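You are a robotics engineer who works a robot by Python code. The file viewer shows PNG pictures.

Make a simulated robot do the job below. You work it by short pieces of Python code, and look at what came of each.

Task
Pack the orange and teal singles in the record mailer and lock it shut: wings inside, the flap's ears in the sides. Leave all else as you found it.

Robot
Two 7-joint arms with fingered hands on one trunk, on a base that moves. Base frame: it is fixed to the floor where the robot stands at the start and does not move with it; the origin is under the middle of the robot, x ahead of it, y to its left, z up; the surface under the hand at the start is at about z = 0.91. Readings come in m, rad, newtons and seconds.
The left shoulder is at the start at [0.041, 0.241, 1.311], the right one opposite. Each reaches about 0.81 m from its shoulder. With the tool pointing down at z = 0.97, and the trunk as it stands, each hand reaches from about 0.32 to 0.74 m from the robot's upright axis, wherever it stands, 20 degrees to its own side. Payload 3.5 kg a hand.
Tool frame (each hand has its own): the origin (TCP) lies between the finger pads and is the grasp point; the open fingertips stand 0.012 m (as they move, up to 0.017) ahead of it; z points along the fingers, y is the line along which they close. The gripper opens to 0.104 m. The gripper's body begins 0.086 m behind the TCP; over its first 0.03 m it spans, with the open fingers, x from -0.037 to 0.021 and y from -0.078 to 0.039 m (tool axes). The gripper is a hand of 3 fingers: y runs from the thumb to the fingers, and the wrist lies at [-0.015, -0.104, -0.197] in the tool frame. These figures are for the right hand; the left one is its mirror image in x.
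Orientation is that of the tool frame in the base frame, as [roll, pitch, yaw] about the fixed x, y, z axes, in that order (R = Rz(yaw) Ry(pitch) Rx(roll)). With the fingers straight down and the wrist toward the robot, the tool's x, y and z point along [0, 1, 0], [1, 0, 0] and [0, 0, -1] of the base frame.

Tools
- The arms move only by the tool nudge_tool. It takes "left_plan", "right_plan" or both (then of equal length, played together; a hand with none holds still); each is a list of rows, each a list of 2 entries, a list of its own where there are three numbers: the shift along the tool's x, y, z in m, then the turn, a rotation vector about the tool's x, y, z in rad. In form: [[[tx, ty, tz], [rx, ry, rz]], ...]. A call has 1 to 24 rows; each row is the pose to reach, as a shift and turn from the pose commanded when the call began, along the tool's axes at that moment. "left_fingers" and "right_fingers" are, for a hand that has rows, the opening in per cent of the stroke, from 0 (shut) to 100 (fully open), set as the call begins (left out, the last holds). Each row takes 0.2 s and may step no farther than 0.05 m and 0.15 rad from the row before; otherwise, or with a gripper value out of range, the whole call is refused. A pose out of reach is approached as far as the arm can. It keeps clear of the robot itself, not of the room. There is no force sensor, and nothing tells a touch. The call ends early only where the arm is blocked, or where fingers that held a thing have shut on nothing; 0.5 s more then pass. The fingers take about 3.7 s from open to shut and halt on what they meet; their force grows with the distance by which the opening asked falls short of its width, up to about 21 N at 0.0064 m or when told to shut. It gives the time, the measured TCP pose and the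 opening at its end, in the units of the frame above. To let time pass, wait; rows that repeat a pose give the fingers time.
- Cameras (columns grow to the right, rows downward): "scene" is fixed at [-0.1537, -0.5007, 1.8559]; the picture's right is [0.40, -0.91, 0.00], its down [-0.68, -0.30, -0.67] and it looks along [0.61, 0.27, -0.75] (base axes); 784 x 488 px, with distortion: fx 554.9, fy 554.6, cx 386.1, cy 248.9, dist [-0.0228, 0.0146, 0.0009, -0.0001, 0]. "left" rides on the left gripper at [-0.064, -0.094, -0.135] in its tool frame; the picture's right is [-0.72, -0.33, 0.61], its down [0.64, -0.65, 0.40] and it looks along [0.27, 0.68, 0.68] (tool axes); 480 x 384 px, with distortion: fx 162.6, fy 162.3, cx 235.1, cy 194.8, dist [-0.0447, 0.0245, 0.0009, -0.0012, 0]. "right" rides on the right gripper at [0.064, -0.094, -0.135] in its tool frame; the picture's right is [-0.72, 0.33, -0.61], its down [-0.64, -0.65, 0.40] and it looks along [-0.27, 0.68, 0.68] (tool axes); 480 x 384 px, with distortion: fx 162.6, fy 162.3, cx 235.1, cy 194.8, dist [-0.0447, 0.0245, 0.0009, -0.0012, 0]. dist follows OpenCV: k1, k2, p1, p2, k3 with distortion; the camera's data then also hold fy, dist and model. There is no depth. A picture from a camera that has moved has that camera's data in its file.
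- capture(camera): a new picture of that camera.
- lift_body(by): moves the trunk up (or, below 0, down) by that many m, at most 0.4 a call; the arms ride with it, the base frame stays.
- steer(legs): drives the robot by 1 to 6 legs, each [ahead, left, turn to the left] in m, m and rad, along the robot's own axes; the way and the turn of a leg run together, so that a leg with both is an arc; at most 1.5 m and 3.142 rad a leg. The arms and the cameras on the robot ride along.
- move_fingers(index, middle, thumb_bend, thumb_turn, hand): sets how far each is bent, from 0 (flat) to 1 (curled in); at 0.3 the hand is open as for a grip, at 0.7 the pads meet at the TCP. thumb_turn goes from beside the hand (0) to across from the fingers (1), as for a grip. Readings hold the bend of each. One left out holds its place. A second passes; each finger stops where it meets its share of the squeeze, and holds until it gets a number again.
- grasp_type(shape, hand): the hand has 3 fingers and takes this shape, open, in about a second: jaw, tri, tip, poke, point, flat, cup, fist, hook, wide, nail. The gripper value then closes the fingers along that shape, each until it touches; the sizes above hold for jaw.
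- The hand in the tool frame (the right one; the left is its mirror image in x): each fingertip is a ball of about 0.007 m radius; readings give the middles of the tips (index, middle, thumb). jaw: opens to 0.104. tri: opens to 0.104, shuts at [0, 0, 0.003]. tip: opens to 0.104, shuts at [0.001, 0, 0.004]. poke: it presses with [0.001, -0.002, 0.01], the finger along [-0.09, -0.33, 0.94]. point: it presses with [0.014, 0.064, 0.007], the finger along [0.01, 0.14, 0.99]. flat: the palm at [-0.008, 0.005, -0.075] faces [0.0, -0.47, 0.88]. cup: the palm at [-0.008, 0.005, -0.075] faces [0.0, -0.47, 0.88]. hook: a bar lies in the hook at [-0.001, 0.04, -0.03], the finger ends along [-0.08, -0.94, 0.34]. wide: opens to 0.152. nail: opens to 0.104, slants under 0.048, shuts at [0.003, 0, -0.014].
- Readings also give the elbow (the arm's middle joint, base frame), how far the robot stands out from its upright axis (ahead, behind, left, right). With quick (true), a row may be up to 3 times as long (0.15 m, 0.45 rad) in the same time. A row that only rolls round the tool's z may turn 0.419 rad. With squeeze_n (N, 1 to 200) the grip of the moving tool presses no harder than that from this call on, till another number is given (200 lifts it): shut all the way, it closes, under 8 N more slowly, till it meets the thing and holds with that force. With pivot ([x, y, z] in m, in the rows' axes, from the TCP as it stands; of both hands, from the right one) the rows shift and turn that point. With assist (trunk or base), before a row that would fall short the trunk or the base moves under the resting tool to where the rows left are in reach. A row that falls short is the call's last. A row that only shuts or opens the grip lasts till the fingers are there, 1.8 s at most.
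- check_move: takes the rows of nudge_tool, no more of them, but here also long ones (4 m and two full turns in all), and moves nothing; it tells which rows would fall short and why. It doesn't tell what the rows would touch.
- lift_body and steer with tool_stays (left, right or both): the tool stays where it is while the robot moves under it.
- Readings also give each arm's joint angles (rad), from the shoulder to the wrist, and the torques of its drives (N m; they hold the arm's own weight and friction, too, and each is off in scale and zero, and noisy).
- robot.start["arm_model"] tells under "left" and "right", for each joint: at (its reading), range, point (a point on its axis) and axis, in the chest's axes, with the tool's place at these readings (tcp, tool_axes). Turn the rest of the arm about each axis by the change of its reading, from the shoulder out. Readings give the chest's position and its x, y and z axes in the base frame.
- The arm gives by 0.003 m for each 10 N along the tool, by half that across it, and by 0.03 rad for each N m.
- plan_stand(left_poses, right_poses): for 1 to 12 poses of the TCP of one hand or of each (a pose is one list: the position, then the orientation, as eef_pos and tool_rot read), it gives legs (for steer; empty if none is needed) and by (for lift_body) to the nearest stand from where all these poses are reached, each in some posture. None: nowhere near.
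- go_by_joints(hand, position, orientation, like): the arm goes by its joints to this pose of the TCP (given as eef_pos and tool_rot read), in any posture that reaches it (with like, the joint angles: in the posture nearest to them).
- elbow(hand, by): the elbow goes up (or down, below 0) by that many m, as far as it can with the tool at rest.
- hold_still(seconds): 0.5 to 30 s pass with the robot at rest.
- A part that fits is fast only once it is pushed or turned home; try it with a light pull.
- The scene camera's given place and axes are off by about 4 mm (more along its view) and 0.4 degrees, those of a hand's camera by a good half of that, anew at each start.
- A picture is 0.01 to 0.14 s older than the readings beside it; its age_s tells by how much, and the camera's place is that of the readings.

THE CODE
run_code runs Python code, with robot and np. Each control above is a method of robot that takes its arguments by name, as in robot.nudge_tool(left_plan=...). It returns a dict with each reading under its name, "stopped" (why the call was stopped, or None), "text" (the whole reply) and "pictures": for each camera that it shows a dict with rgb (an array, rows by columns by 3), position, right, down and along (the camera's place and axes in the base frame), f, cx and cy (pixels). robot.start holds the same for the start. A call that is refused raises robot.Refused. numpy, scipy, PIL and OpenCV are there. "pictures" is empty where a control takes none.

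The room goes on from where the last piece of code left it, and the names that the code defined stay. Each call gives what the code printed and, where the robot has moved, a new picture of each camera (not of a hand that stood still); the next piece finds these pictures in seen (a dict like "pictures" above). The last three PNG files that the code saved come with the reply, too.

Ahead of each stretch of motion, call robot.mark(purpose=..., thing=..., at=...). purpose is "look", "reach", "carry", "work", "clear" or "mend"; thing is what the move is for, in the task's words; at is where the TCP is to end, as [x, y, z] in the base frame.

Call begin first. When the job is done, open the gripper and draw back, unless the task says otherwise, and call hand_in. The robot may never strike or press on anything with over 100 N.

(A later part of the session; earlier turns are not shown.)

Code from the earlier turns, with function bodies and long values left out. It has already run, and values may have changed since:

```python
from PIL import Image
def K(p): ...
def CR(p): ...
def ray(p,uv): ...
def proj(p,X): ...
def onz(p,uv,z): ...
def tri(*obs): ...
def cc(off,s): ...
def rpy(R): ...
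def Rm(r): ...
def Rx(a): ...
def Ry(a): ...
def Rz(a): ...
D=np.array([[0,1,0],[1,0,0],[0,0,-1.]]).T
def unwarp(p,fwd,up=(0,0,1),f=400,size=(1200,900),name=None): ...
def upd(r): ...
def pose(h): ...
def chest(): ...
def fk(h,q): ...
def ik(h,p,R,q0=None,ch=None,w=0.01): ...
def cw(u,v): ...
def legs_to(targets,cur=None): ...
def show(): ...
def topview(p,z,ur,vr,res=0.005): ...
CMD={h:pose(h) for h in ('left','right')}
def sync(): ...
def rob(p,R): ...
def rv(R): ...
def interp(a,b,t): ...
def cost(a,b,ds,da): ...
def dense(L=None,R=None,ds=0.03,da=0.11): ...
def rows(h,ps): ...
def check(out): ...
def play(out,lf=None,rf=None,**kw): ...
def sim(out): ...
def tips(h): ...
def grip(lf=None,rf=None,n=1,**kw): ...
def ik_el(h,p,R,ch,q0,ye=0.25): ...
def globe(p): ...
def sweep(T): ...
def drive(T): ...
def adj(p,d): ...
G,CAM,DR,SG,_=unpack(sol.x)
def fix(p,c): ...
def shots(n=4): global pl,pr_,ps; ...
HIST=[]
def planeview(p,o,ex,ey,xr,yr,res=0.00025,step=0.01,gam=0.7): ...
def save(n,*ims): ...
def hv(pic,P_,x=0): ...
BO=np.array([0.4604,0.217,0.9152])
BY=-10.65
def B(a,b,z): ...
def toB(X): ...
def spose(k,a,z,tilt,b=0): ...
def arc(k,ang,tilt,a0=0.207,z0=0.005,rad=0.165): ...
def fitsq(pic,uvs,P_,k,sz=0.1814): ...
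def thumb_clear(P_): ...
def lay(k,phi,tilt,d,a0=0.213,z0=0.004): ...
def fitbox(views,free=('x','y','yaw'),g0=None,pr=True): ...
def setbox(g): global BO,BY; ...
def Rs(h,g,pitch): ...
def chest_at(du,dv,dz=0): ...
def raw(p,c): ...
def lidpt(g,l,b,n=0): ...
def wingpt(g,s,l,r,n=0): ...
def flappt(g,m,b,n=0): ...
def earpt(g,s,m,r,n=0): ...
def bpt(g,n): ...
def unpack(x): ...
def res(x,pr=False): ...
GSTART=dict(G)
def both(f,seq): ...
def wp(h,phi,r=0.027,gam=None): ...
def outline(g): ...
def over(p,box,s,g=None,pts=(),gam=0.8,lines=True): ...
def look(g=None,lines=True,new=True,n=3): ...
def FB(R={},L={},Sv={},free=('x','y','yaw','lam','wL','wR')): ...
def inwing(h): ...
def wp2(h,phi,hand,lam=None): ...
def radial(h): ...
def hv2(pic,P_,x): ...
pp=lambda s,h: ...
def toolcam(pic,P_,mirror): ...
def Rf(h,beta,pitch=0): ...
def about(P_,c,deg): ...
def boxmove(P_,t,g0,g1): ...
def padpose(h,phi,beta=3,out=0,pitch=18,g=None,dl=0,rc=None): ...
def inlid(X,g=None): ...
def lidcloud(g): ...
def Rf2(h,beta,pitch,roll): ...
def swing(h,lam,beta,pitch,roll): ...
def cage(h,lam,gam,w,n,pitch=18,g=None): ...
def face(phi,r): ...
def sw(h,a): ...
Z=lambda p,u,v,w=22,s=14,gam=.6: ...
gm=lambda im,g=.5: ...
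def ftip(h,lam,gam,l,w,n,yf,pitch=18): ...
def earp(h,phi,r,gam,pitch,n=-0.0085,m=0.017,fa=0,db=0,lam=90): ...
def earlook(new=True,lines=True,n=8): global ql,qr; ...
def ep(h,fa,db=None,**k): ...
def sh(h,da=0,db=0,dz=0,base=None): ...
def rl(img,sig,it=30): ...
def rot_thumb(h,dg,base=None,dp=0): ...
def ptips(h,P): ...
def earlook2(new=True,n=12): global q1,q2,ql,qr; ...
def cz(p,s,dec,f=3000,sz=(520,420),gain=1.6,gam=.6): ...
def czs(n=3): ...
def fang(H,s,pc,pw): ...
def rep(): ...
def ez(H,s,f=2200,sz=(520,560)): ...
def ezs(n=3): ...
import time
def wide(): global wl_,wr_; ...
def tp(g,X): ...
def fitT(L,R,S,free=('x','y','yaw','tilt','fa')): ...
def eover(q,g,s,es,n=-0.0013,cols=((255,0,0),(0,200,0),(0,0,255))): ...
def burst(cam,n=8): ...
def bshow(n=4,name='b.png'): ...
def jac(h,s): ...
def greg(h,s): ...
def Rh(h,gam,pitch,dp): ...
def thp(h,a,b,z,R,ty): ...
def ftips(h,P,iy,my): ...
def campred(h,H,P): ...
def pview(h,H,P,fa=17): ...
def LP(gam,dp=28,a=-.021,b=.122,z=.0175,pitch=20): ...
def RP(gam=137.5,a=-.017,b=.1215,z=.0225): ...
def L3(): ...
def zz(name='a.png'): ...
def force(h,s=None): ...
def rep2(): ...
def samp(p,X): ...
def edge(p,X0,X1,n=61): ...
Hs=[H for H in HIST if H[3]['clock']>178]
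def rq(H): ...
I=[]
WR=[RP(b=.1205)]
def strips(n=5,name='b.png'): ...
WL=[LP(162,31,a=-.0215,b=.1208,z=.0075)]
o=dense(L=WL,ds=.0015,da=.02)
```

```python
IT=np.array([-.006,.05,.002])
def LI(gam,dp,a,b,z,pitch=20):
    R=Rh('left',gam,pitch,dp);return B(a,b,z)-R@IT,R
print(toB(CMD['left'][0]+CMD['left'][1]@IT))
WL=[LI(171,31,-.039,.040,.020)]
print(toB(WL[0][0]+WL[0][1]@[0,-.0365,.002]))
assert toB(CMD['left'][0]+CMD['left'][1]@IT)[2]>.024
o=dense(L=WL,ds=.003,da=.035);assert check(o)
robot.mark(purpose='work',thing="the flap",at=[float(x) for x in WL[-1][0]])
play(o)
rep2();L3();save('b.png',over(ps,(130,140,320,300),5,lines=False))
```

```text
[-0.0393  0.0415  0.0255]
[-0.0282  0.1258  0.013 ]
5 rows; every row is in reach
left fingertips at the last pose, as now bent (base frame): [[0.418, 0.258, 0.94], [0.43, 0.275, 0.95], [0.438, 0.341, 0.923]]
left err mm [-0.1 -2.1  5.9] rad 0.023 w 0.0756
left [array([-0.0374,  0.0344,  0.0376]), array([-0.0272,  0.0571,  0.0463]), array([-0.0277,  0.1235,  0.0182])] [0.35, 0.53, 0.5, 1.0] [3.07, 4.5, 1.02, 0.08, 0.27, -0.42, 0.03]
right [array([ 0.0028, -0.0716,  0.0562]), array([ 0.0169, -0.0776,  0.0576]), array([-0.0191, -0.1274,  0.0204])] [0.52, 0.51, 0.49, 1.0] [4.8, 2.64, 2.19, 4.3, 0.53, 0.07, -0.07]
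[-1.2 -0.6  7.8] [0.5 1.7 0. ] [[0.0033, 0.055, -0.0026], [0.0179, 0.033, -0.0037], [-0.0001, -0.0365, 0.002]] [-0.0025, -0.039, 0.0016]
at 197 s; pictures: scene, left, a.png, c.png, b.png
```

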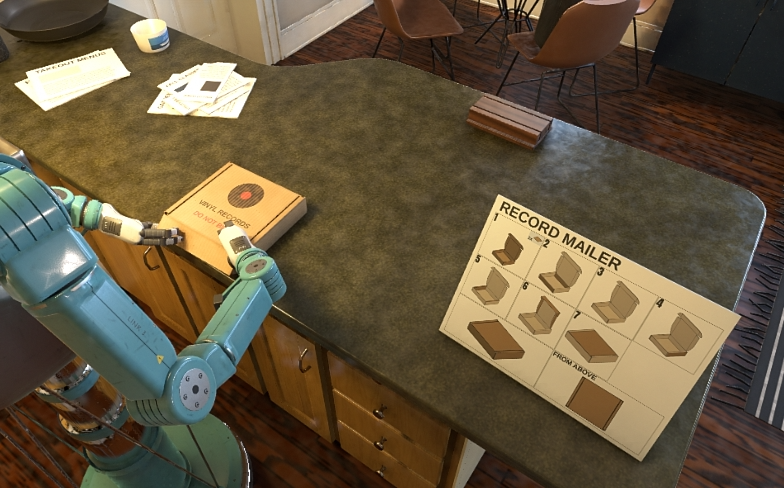

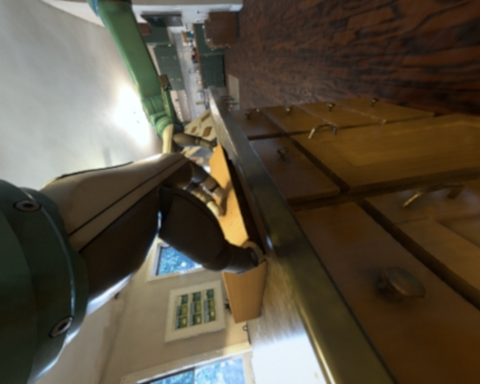

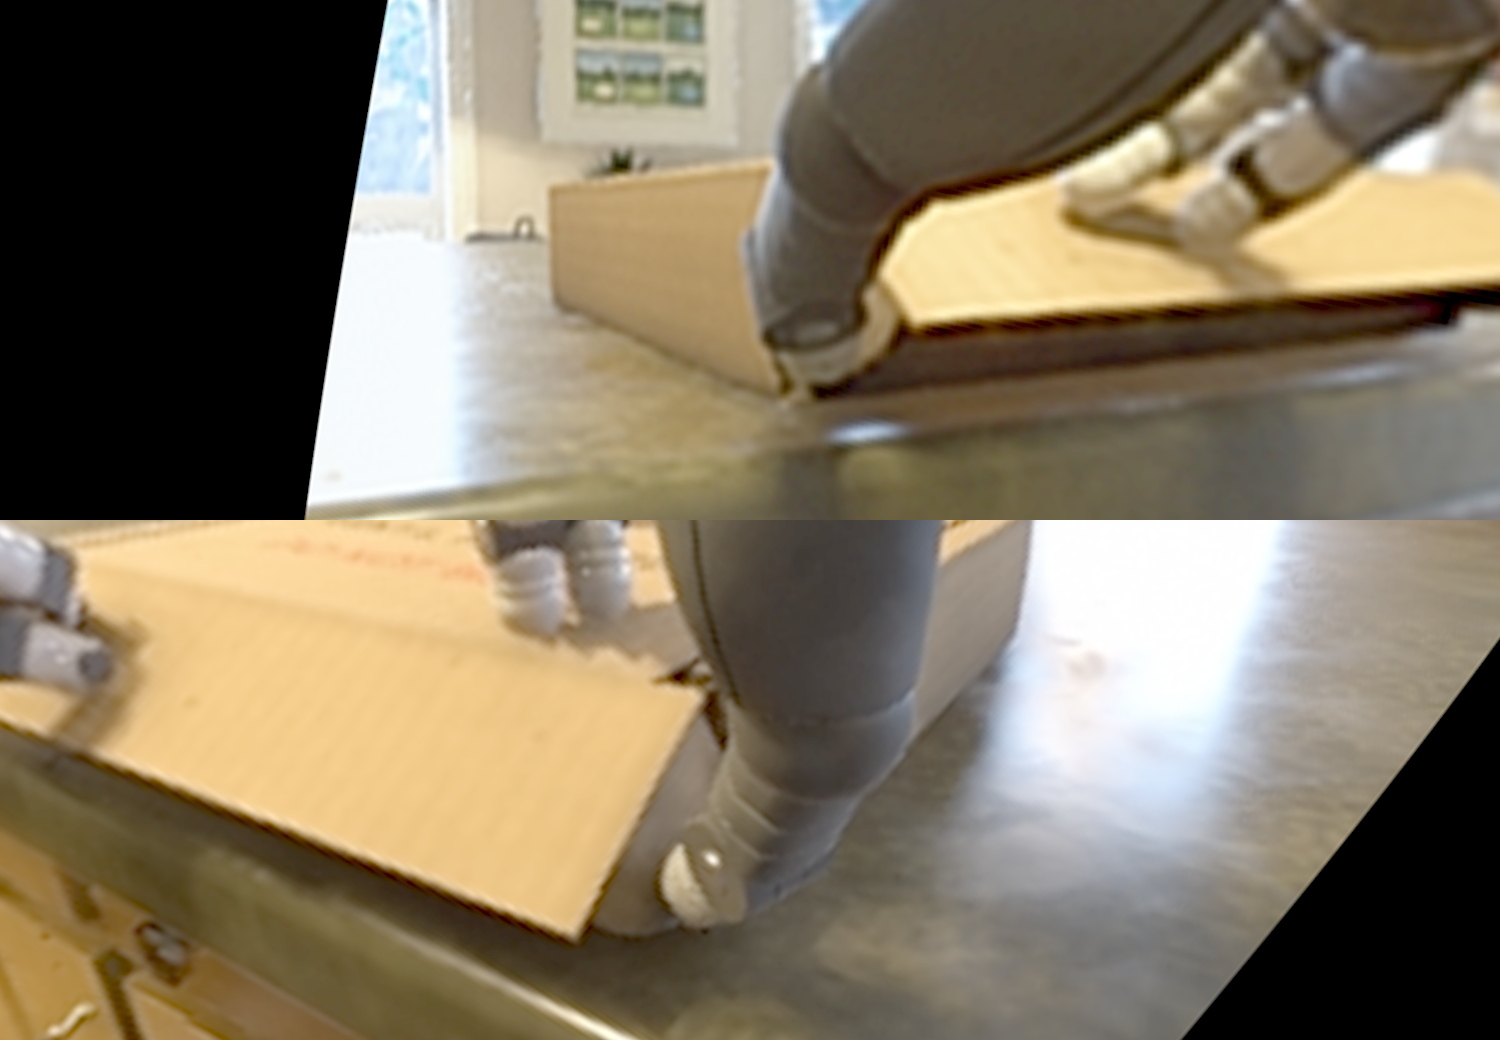

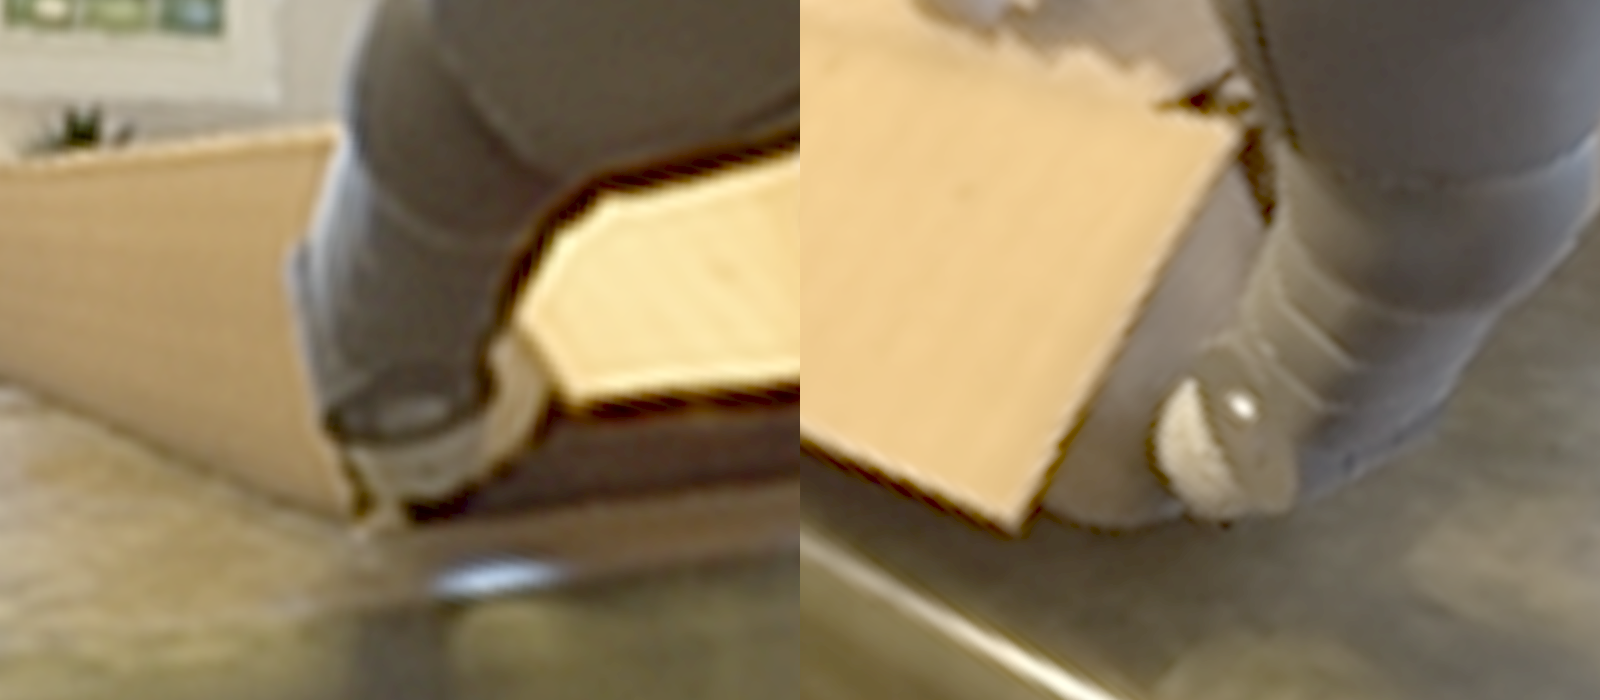

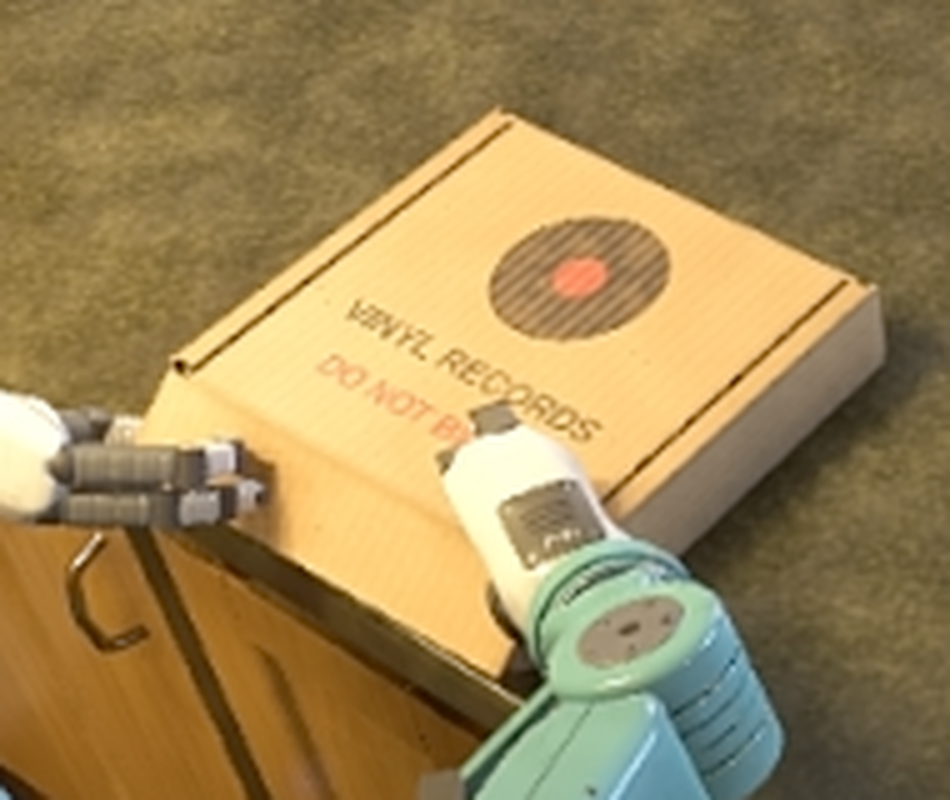

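```python
WL=[LI(176,31,-.035,.042,.0145),LI(180,31,-.028,.044,.0105)]
print(toB(WL[-1][0]+WL[-1][1]@[0,-.0365,.002]))
o=dense(L=WL,ds=.004,da=.045);assert check(o)
robot.mark(purpose='work',thing="the flap",at=[float(x) for x in WL[-1][0]])
play(o)
rep2();L3();save('b.png',over(ps,(130,140,320,300),5,lines=False))
```

```text
[-0.0242  0.1305  0.0152]
4 rows; every row is in reach
left fingertips at the last pose, as now bent (base frame): [[0.428, 0.255, 0.931], [0.439, 0.276, 0.944], [0.443, 0.345, 0.926]]
left err mm [-2.4 -1.   1.8] rad 0.023 w 0.077
left [array([-0.0272,  0.0353,  0.024 ]), array([-0.0213,  0.0614,  0.0352]), array([-0.026 ,  0.1284,  0.0165])] [0.34, 0.54, 0.5, 1.0] [4.98, 3.52, 2.73, 0.77, -0.03, -0.5, 0.09]
right [array([ 0.0031, -0.0716,  0.0561]), array([ 0.0171, -0.0777,  0.0575]), array([-0.0189, -0.1275,  0.0205])] [0.52, 0.51, 0.49, 1.0] [4.53, 2.51, 2.09, 4.26, 0.5, -0.03, -0.06]
[-3.4  0.   6.2] [0.9 1.6 0.2] [[0.0046, 0.0575, -0.0017], [0.0172, 0.0315, -0.0047], [0.0001, -0.0357, 0.0018]] [-0.0025, -0.039, 0.0016]
at 199 s; pictures: scene, left, a.png, c.png, b.png
```

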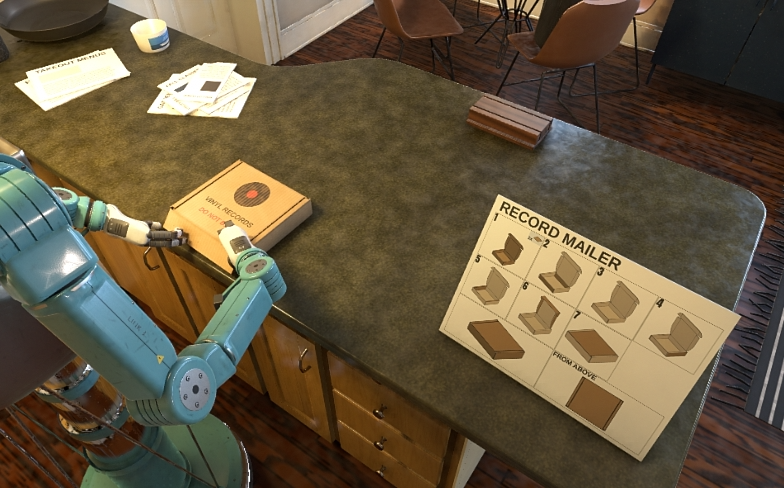

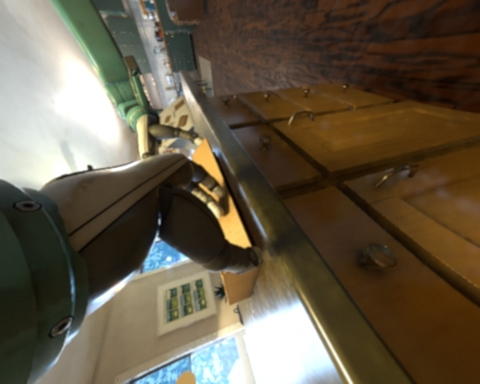

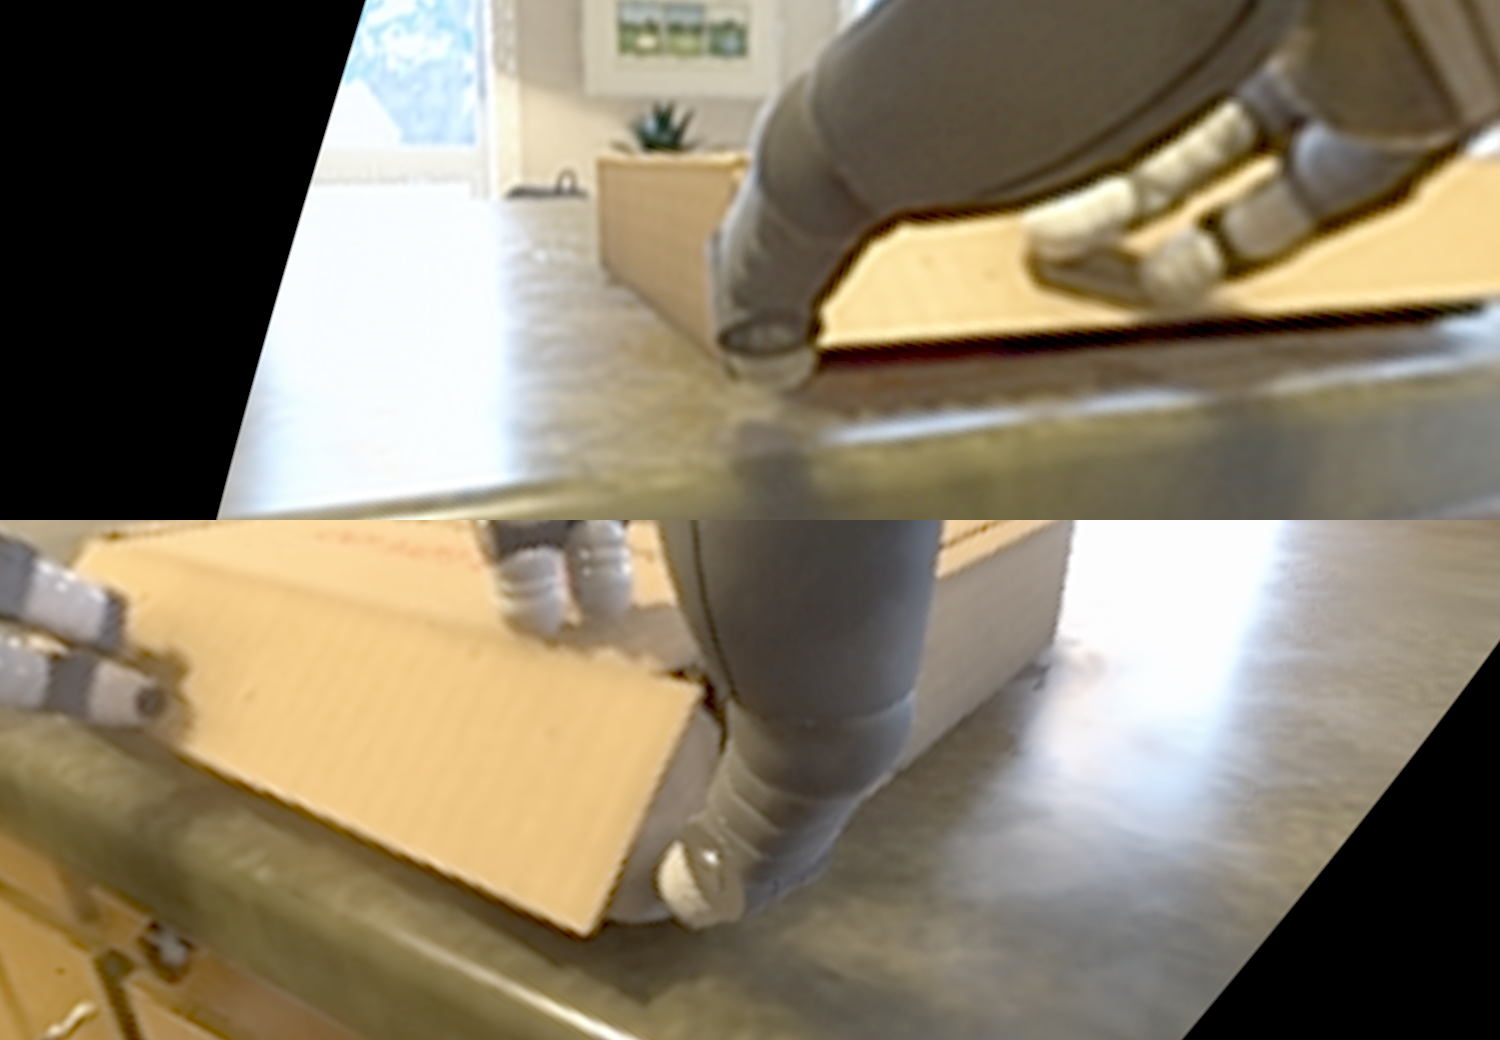

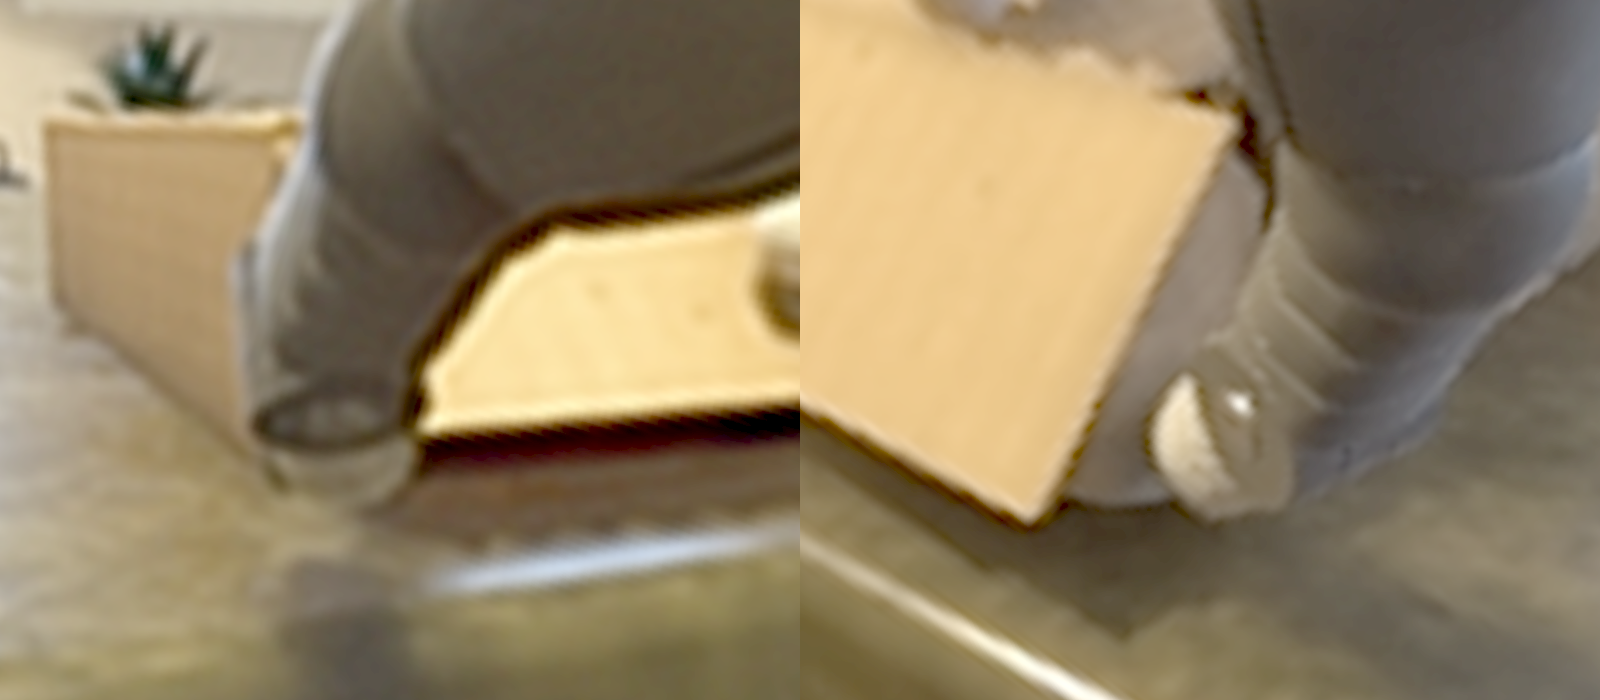

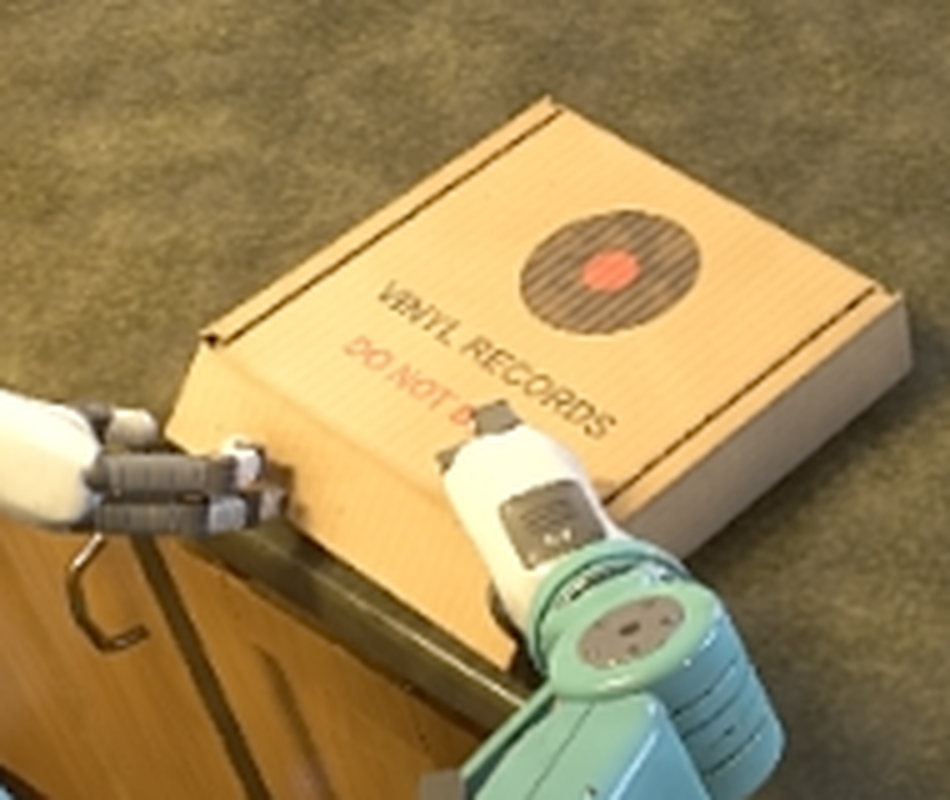

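```python
g=fitT(dict(BtL=(598,158),BbL=(603,268)),dict(BbR=(1057,638),topR=(587,935),fcR=(703,690)),dict(BtL=(546,96),BtR=(903,295),BbR=(913,366),FtL=(201,336),topL=(166,437),topR=(509,668)),free=('x','y','yaw','tilt','fa'))
G.update(x=g['x'],y=g['y'],yaw=g['yaw'],fa=g['fa']);setbox(G);rep()
print('shift',((BO-[GSTART['x'],GSTART['y'],GSTART['z']])@Rz(BY)).round(4))
FT=np.array([-.0025,.059,.0035])
def RB_(a,b,z,yaw=12,tilt=-19):
    R=Rz(BY+yaw)@Ry(-tilt)@D;return B(a,b,z)-R@FT,R
Pe=RB_(G['Dp']+.013,.030,.025)
p0,R0=CMD['right']
P1=(p0+Rz(BY)@[0,-.008,.012],R0);P2=(p0+Rz(BY)@[.015,-.006,.05],interp(CMD['right'],Pe,.12)[1])
P3=(B(.10,-.035,.105),interp(CMD['right'],Pe,.65)[1]);P4=RB_(G['Dp']+.014,.026,.070);P5=RB_(G['Dp']+.017,.030,.045)
WR=[P1,P2,P3,P4,P5,Pe]
o=dense(R=WR,ds=[.012,.025,.035,.035,.02,.012],da=.13);print(len(o['right']));check(o)
for P in o['right']: print(toB(P[0]+P[1]@FT).round(3),toB(P[0]+P[1]@[0,-.06,.002]).round(3),toB(P[0]+P[1]@[.064,-.094,-.135]).round(3))
print(sim(o))
```

```text
{'x': np.float64(0.4558), 'y': np.float64(0.2111), 'yaw': np.float64(-12.746), 'tilt': np.float64(0.4237), 'fa': np.float64(43.2554)} [ 0.7  0.8 -0.  -0.4 -1.1 -0.3 -0.1 -0.4 -0.4  0.6 -0.1  0.1 -0.  -0.3  0.1 -0.2  1.2  0.1  0.1  0.2  0.4  0.9]
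left [array([-0.0393,  0.0334,  0.024 ]), array([-0.0354,  0.0599,  0.0352]), array([-0.0449,  0.1263,  0.0165])] [0.34, 0.54, 0.5, 1.0] [4.98, 3.52, 2.73, 0.77, -0.03, -0.5, 0.09]
right [array([-0.0014, -0.071 ,  0.0561]), array([ 0.013 , -0.076 ,  0.0575]), array([-0.0194, -0.1284,  0.0205])] [0.52, 0.51, 0.49, 1.0] [4.53, 2.51, 2.09, 4.26, 0.5, -0.03, -0.06]
shift [-0.0068 -0.0071 -0.002 ]
18
18 rows; right hand would fall short: row 16, 17, 18 (row 16: the arm is stretched; short by 0.013 m and 0.0 rad; the last pose is in reach with the trunk moved by -0.15 m; with assist the robot looks for a place from which the rows are in reach)
right fingertips at the last pose, as now bent (base frame): [[0.657, 0.199, 0.945], [0.659, 0.183, 0.946], [0.592, 0.192, 0.97]]
[ 0.016 -0.057  0.077] [-0.028 -0.148  0.014] [-0.128 -0.215  0.111]
[ 0.016 -0.061  0.083] [-0.028 -0.152  0.02 ] [-0.128 -0.219  0.117]
[ 0.027 -0.061  0.099] [-0.025 -0.151  0.041] [-0.123 -0.209  0.145]
[ 0.038 -0.06   0.115] [-0.021 -0.15   0.063] [-0.118 -0.199  0.173]
[ 0.058 -0.05   0.113] [-0.01  -0.137  0.069] [-0.103 -0.173  0.188]
[ 0.078 -0.04   0.11 ] [ 0.    -0.124  0.076] [-0.087 -0.147  0.202]
[ 0.097 -0.031  0.108] [ 0.012 -0.11   0.083] [-0.069 -0.12   0.215]
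[ 0.116 -0.023  0.105] [ 0.023 -0.096  0.09 ] [-0.049 -0.093  0.227]
[ 0.134 -0.015  0.103] [ 0.035 -0.081  0.097] [-0.027 -0.065  0.238]
[ 0.152 -0.007  0.1  ] [ 0.048 -0.065  0.104] [-0.004 -0.038  0.248]
[0.172 0.002 0.092] [ 0.065 -0.048  0.106] [ 0.025 -0.01   0.251]
[0.191 0.01  0.085] [ 0.082 -0.031  0.108] [0.054 0.017 0.252]
[0.21  0.018 0.077] [ 0.1   -0.013  0.109] [0.085 0.044 0.252]
[0.228 0.026 0.07 ] [0.118 0.005 0.11 ] [0.117 0.07  0.251]
[0.23  0.028 0.057] [0.12  0.007 0.098] [0.119 0.072 0.238]
[0.231 0.03  0.045] [0.121 0.009 0.085] [0.12  0.074 0.226]
[0.229 0.03  0.035] [0.119 0.009 0.075] [0.118 0.074 0.216]
[0.227 0.03  0.025] [0.117 0.009 0.065] [0.116 0.074 0.206]
right 15 [ 1.1  -0.34 -0.52  0.2   0.22 -0.98  0.33] 0.0048 elbow [0.338 0.116 1.301] chest-rel [ 0.28  -0.125 -0.104]
right 16 [ 1.08 -0.34 -0.53  0.2   0.21 -0.96  0.33] 0.0063 elbow [0.336 0.116 1.296] chest-rel [ 0.278 -0.126 -0.109]
right 17 [ 1.06 -0.34 -0.53  0.2   0.2  -0.94  0.34] 0.0079 elbow [0.334 0.116 1.291] chest-rel [ 0.276 -0.126 -0.115]
None
at 199 s; pictures: scene
```

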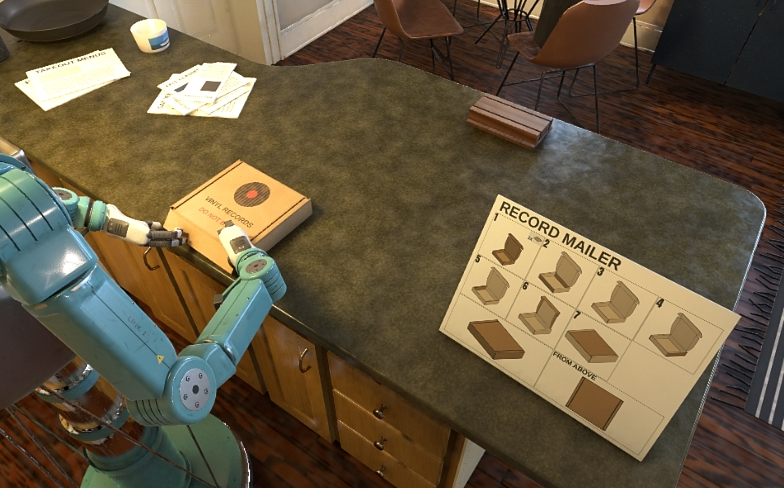

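```python
T_=dict(yaw=14,tilt=-12.5)
Pe=RB_(G['Dp']+.012,.026,.033,**T_)
P2=(p0+Rz(BY)@[.015,-.006,.05],interp(CMD['right'],Pe,.15)[1])
P3=(B(.10,-.035,.098),interp(CMD['right'],Pe,.7)[1]);P4=RB_(G['Dp']+.013,.023,.068,**T_);P5=RB_(G['Dp']+.017,.026,.048,**T_)
WR=[P1,P2,P3,P4,P5,Pe]
oR=dense(R=WR,ds=[.012,.025,.035,.035,.02,.012],da=.13);print(len(oR['right']));check(oR);sim(oR)
for P in oR['right']: print(toB(P[0]+P[1]@FT).round(3),toB(P[0]+P[1]@[0,-.06,.002]).round(3),toB(P[0]+P[1]@[0,-.039,.002]).round(3))
print(toB(CMD['left'][0]+CMD['left'][1]@IT))
WL=[LI(180,40,-.030,.036,.010),LI(180,48,-.008,.034,.009)]
oL=dense(L=WL,ds=.005,da=.05);check(oL);sim(oL)
```

```text
16
16 rows; every row is in reach
right fingertips at the last pose, as now bent (base frame): [[0.654, 0.195, 0.95], [0.656, 0.179, 0.951], [0.587, 0.185, 0.967]]
right 15 [ 0.85 -0.22 -0.57  0.65  0.13 -1.06  0.36] 0.0 elbow [0.305 0.089 1.233] chest-rel [ 0.254 -0.158 -0.174]
[ 0.016 -0.057  0.077] [-0.028 -0.148  0.014] [-0.021 -0.132  0.025]
[ 0.016 -0.061  0.083] [-0.028 -0.152  0.02 ] [-0.021 -0.136  0.031]
[ 0.028 -0.061  0.099] [-0.025 -0.151  0.042] [-0.016 -0.135  0.052]
[ 0.039 -0.061  0.114] [-0.022 -0.149  0.064] [-0.012 -0.133  0.073]
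[ 0.063 -0.049  0.111] [-0.009 -0.134  0.07 ] [ 0.003 -0.119  0.077]
[ 0.087 -0.038  0.107] [ 0.004 -0.117  0.076] [ 0.018 -0.103  0.082]
[ 0.109 -0.027  0.103] [ 0.018 -0.1    0.082] [ 0.034 -0.087  0.086]
[ 0.131 -0.017  0.099] [ 0.032 -0.082  0.089] [ 0.05  -0.071  0.091]
[ 0.153 -0.008  0.095] [ 0.048 -0.064  0.095] [ 0.066 -0.054  0.096]
[0.178 0.003 0.086] [ 0.069 -0.044  0.095] [ 0.088 -0.035  0.094]
[0.203 0.013 0.077] [ 0.091 -0.023  0.095] [ 0.111 -0.017  0.092]
[0.227 0.023 0.068] [ 0.114 -0.003  0.095] [0.134 0.002 0.091]
[0.229 0.024 0.058] [ 0.116 -0.001  0.085] [0.136 0.004 0.081]
[0.231 0.026 0.048] [0.118 0.    0.075] [0.138 0.005 0.071]
[0.229 0.026 0.04 ] [0.116 0.    0.068] [0.136 0.005 0.063]
[0.226 0.026 0.033] [0.113 0.    0.06 ] [0.133 0.005 0.056]
[-0.0408  0.0421  0.0105]
9 rows; every row is in reach
left fingertips at the last pose, as now bent (base frame): [[0.455, 0.239, 0.931], [0.463, 0.262, 0.944], [0.477, 0.328, 0.925]]
left 8 [ 0.14  0.6  -1.14  1.64 -1.48 -0.32  0.65] 0.0 elbow [0.224 0.661 1.151] chest-rel [ 0.07   0.39  -0.259]
at 199 s; pictures: scene
```

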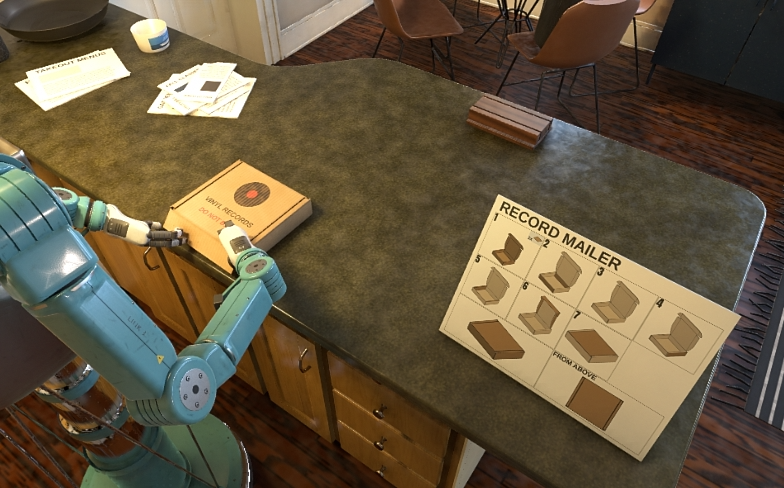

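```python
robot.mark(purpose='reach',thing="the record mailer's rear wall",at=[float(x) for x in Pe[0]])
play({'right':oR['right'][:12]},rf=100,squeeze_n=200)
rep2();time.sleep(.5);shots(8);wide()
save('b.png',over(ps,(225,225,275,285),14,lines=False,gam=.6),over(ps,(150,195,200,255),14,lines=False,gam=.6))
```

```text
right err mm [1.8 1.8 3.2] rad 0.005 w 0.1039
left [array([-0.0391,  0.0324,  0.0241]), array([-0.0337,  0.0597,  0.0345]), array([-0.0435,  0.1262,  0.0162])] [0.34, 0.54, 0.5, 1.0] [5.9, 2.55, 2.26, 1.61, 0.02, -0.22, 0.03]
right [array([0.2256, 0.0333, 0.072 ]), array([0.2307, 0.017 , 0.0714]), array([ 0.1165, -0.0005,  0.0982])] [0.3, 0.3, 0.3, 0.97] [13.95, -3.43, 2.01, 4.67, -0.14, 0.5, -0.13]
[-3.4  1.4  5.7] [-1.8 -0.4  0.8] [[0.0043, 0.0583, -0.0035], [0.0172, 0.0315, -0.0047], [0.0001, -0.0357, 0.0018]] [-0.0001, -0.0593, 0.0018]
at 202 s; pictures: scene, right, a.png, c.png, b.png
```

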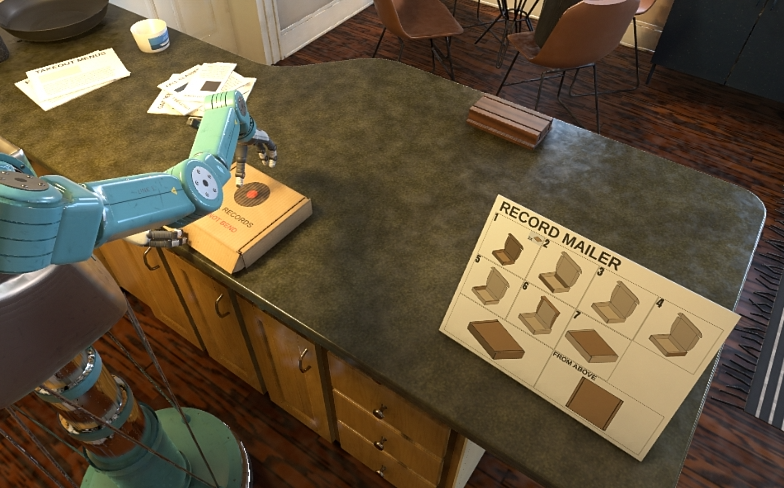

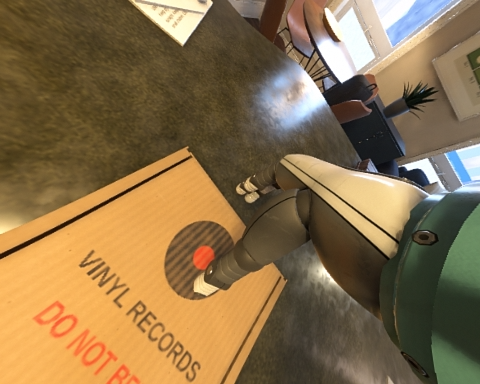

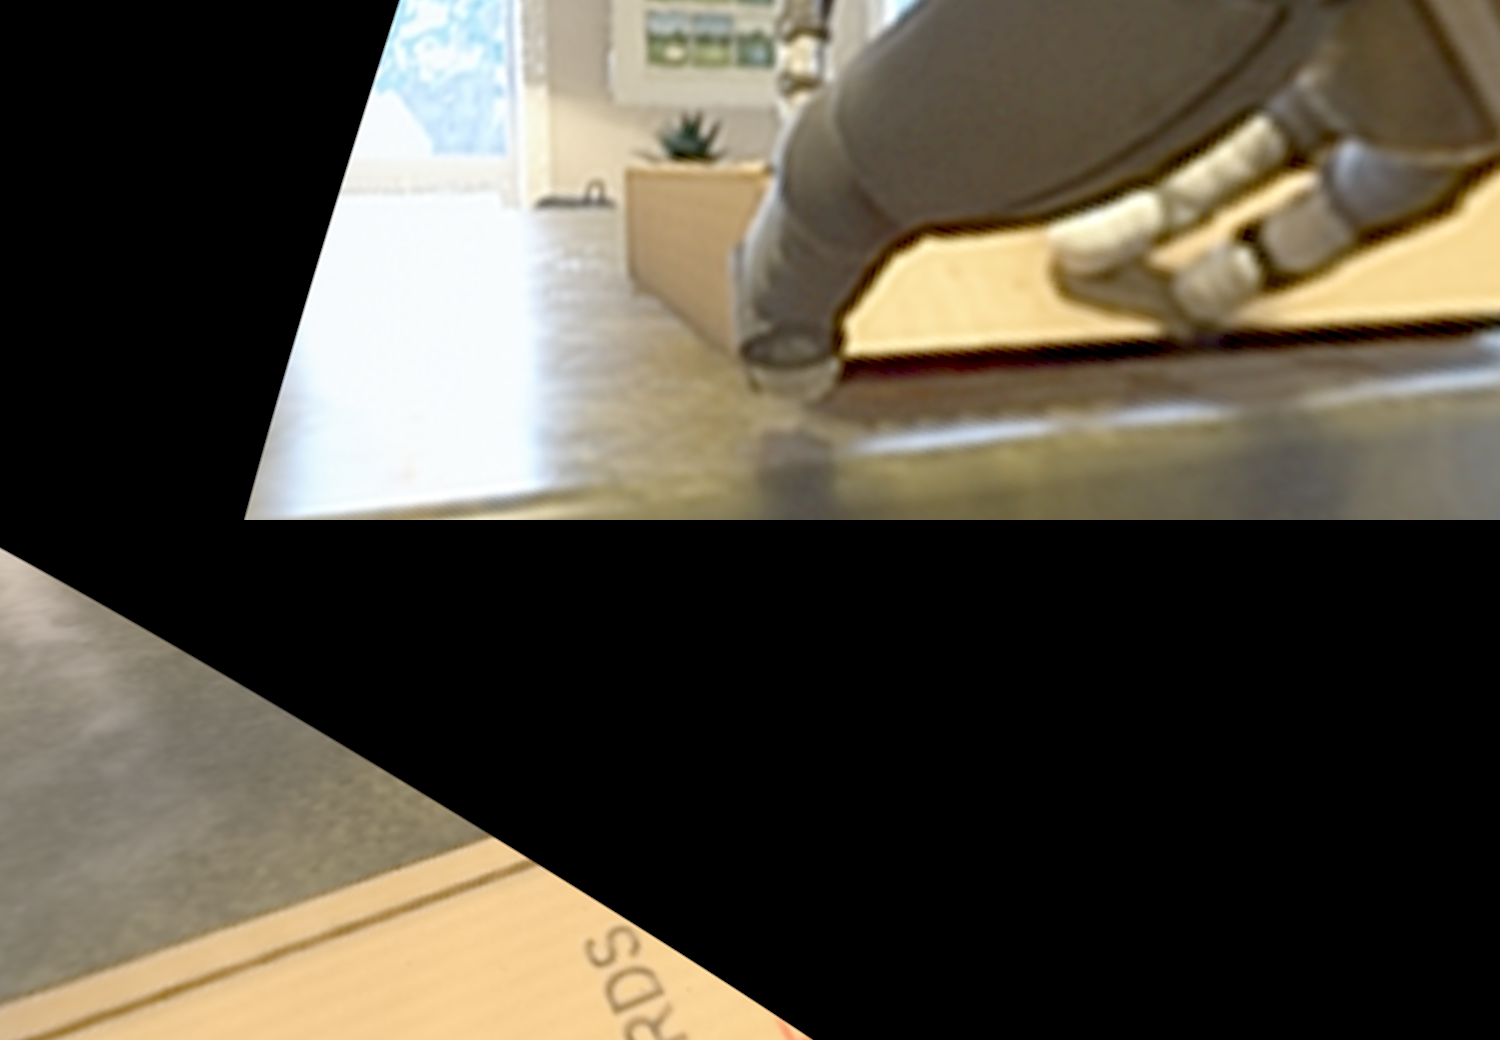

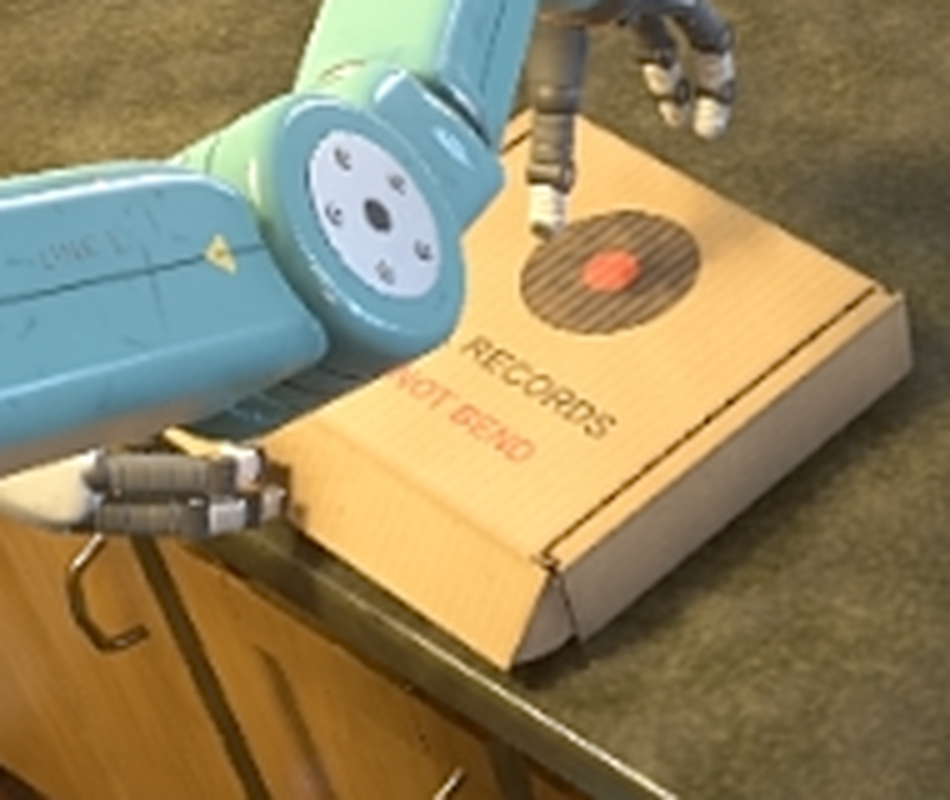

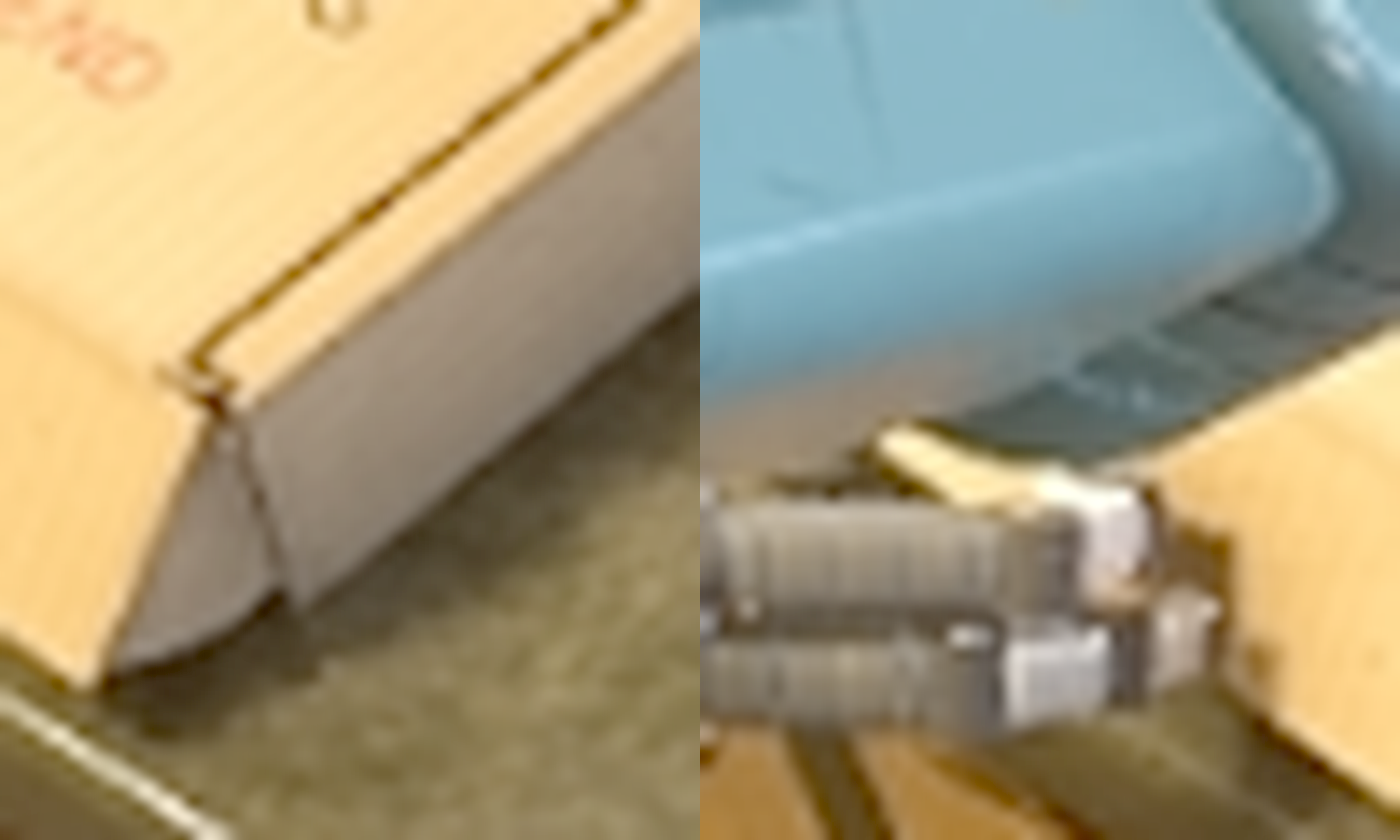

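```python
Pe=RB_(G['Dp']+.0095,.026,.031,**T_);P5=RB_(G['Dp']+.016,.026,.046,**T_)
play(dense(R=[P5,Pe],ds=[.012,.009]))
WL=[LI(180,39,-.028,.040,.0075),LI(180,47,-.010,.038,.007)]
oL=dense(L=WL,ds=.0045,da=.05);assert check(oL)
robot.mark(purpose='work',thing="the flap",at=[float(x) for x in WL[-1][0]])
play(oL)
rep2();time.sleep(.5);shots(8);wide()
save('b.png',over(ps,(225,225,275,285),14,lines=False,gam=.6),over(ps,(160,205,210,265),14,lines=False,gam=.6))
```

```text
right err mm [-0.   1.7  1.6] rad 0.005 w 0.104
8 rows; every row is in reach
left fingertips at the last pose, as now bent (base frame): [[0.452, 0.243, 0.929], [0.462, 0.267, 0.941], [0.476, 0.332, 0.923]]
left err mm [-6.2 -2.3  0.7] rad 0.027 w 0.0806
left [array([-0.0193,  0.0255,  0.0198]), array([-0.0146,  0.056 ,  0.0292]), array([-0.0123,  0.1204,  0.0134])] [0.33, 0.58, 0.49, 1.0] [9.77, 2.73, 5.46, 1.39, 0.2, -1.23, 0.07]
right [array([0.229 , 0.0361, 0.0357]), array([0.23  , 0.0181, 0.035 ]), array([0.1155, 0.0012, 0.0611])] [0.28, 0.3, 0.3, 0.97] [8.88, -6.4, 0.89, 2.94, 1.28, -1.4, -0.32]
[-14.1   2.5   8.2] [10.1 -0.   1. ] [[0.0039, 0.059, -0.0046], [0.0143, 0.0285, -0.0047], [0.0004, -0.036, 0.0019]] [-0.0001, -0.0593, 0.0018]
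at 205 s; pictures: scene, right, left, a.png, c.png, b.png
```

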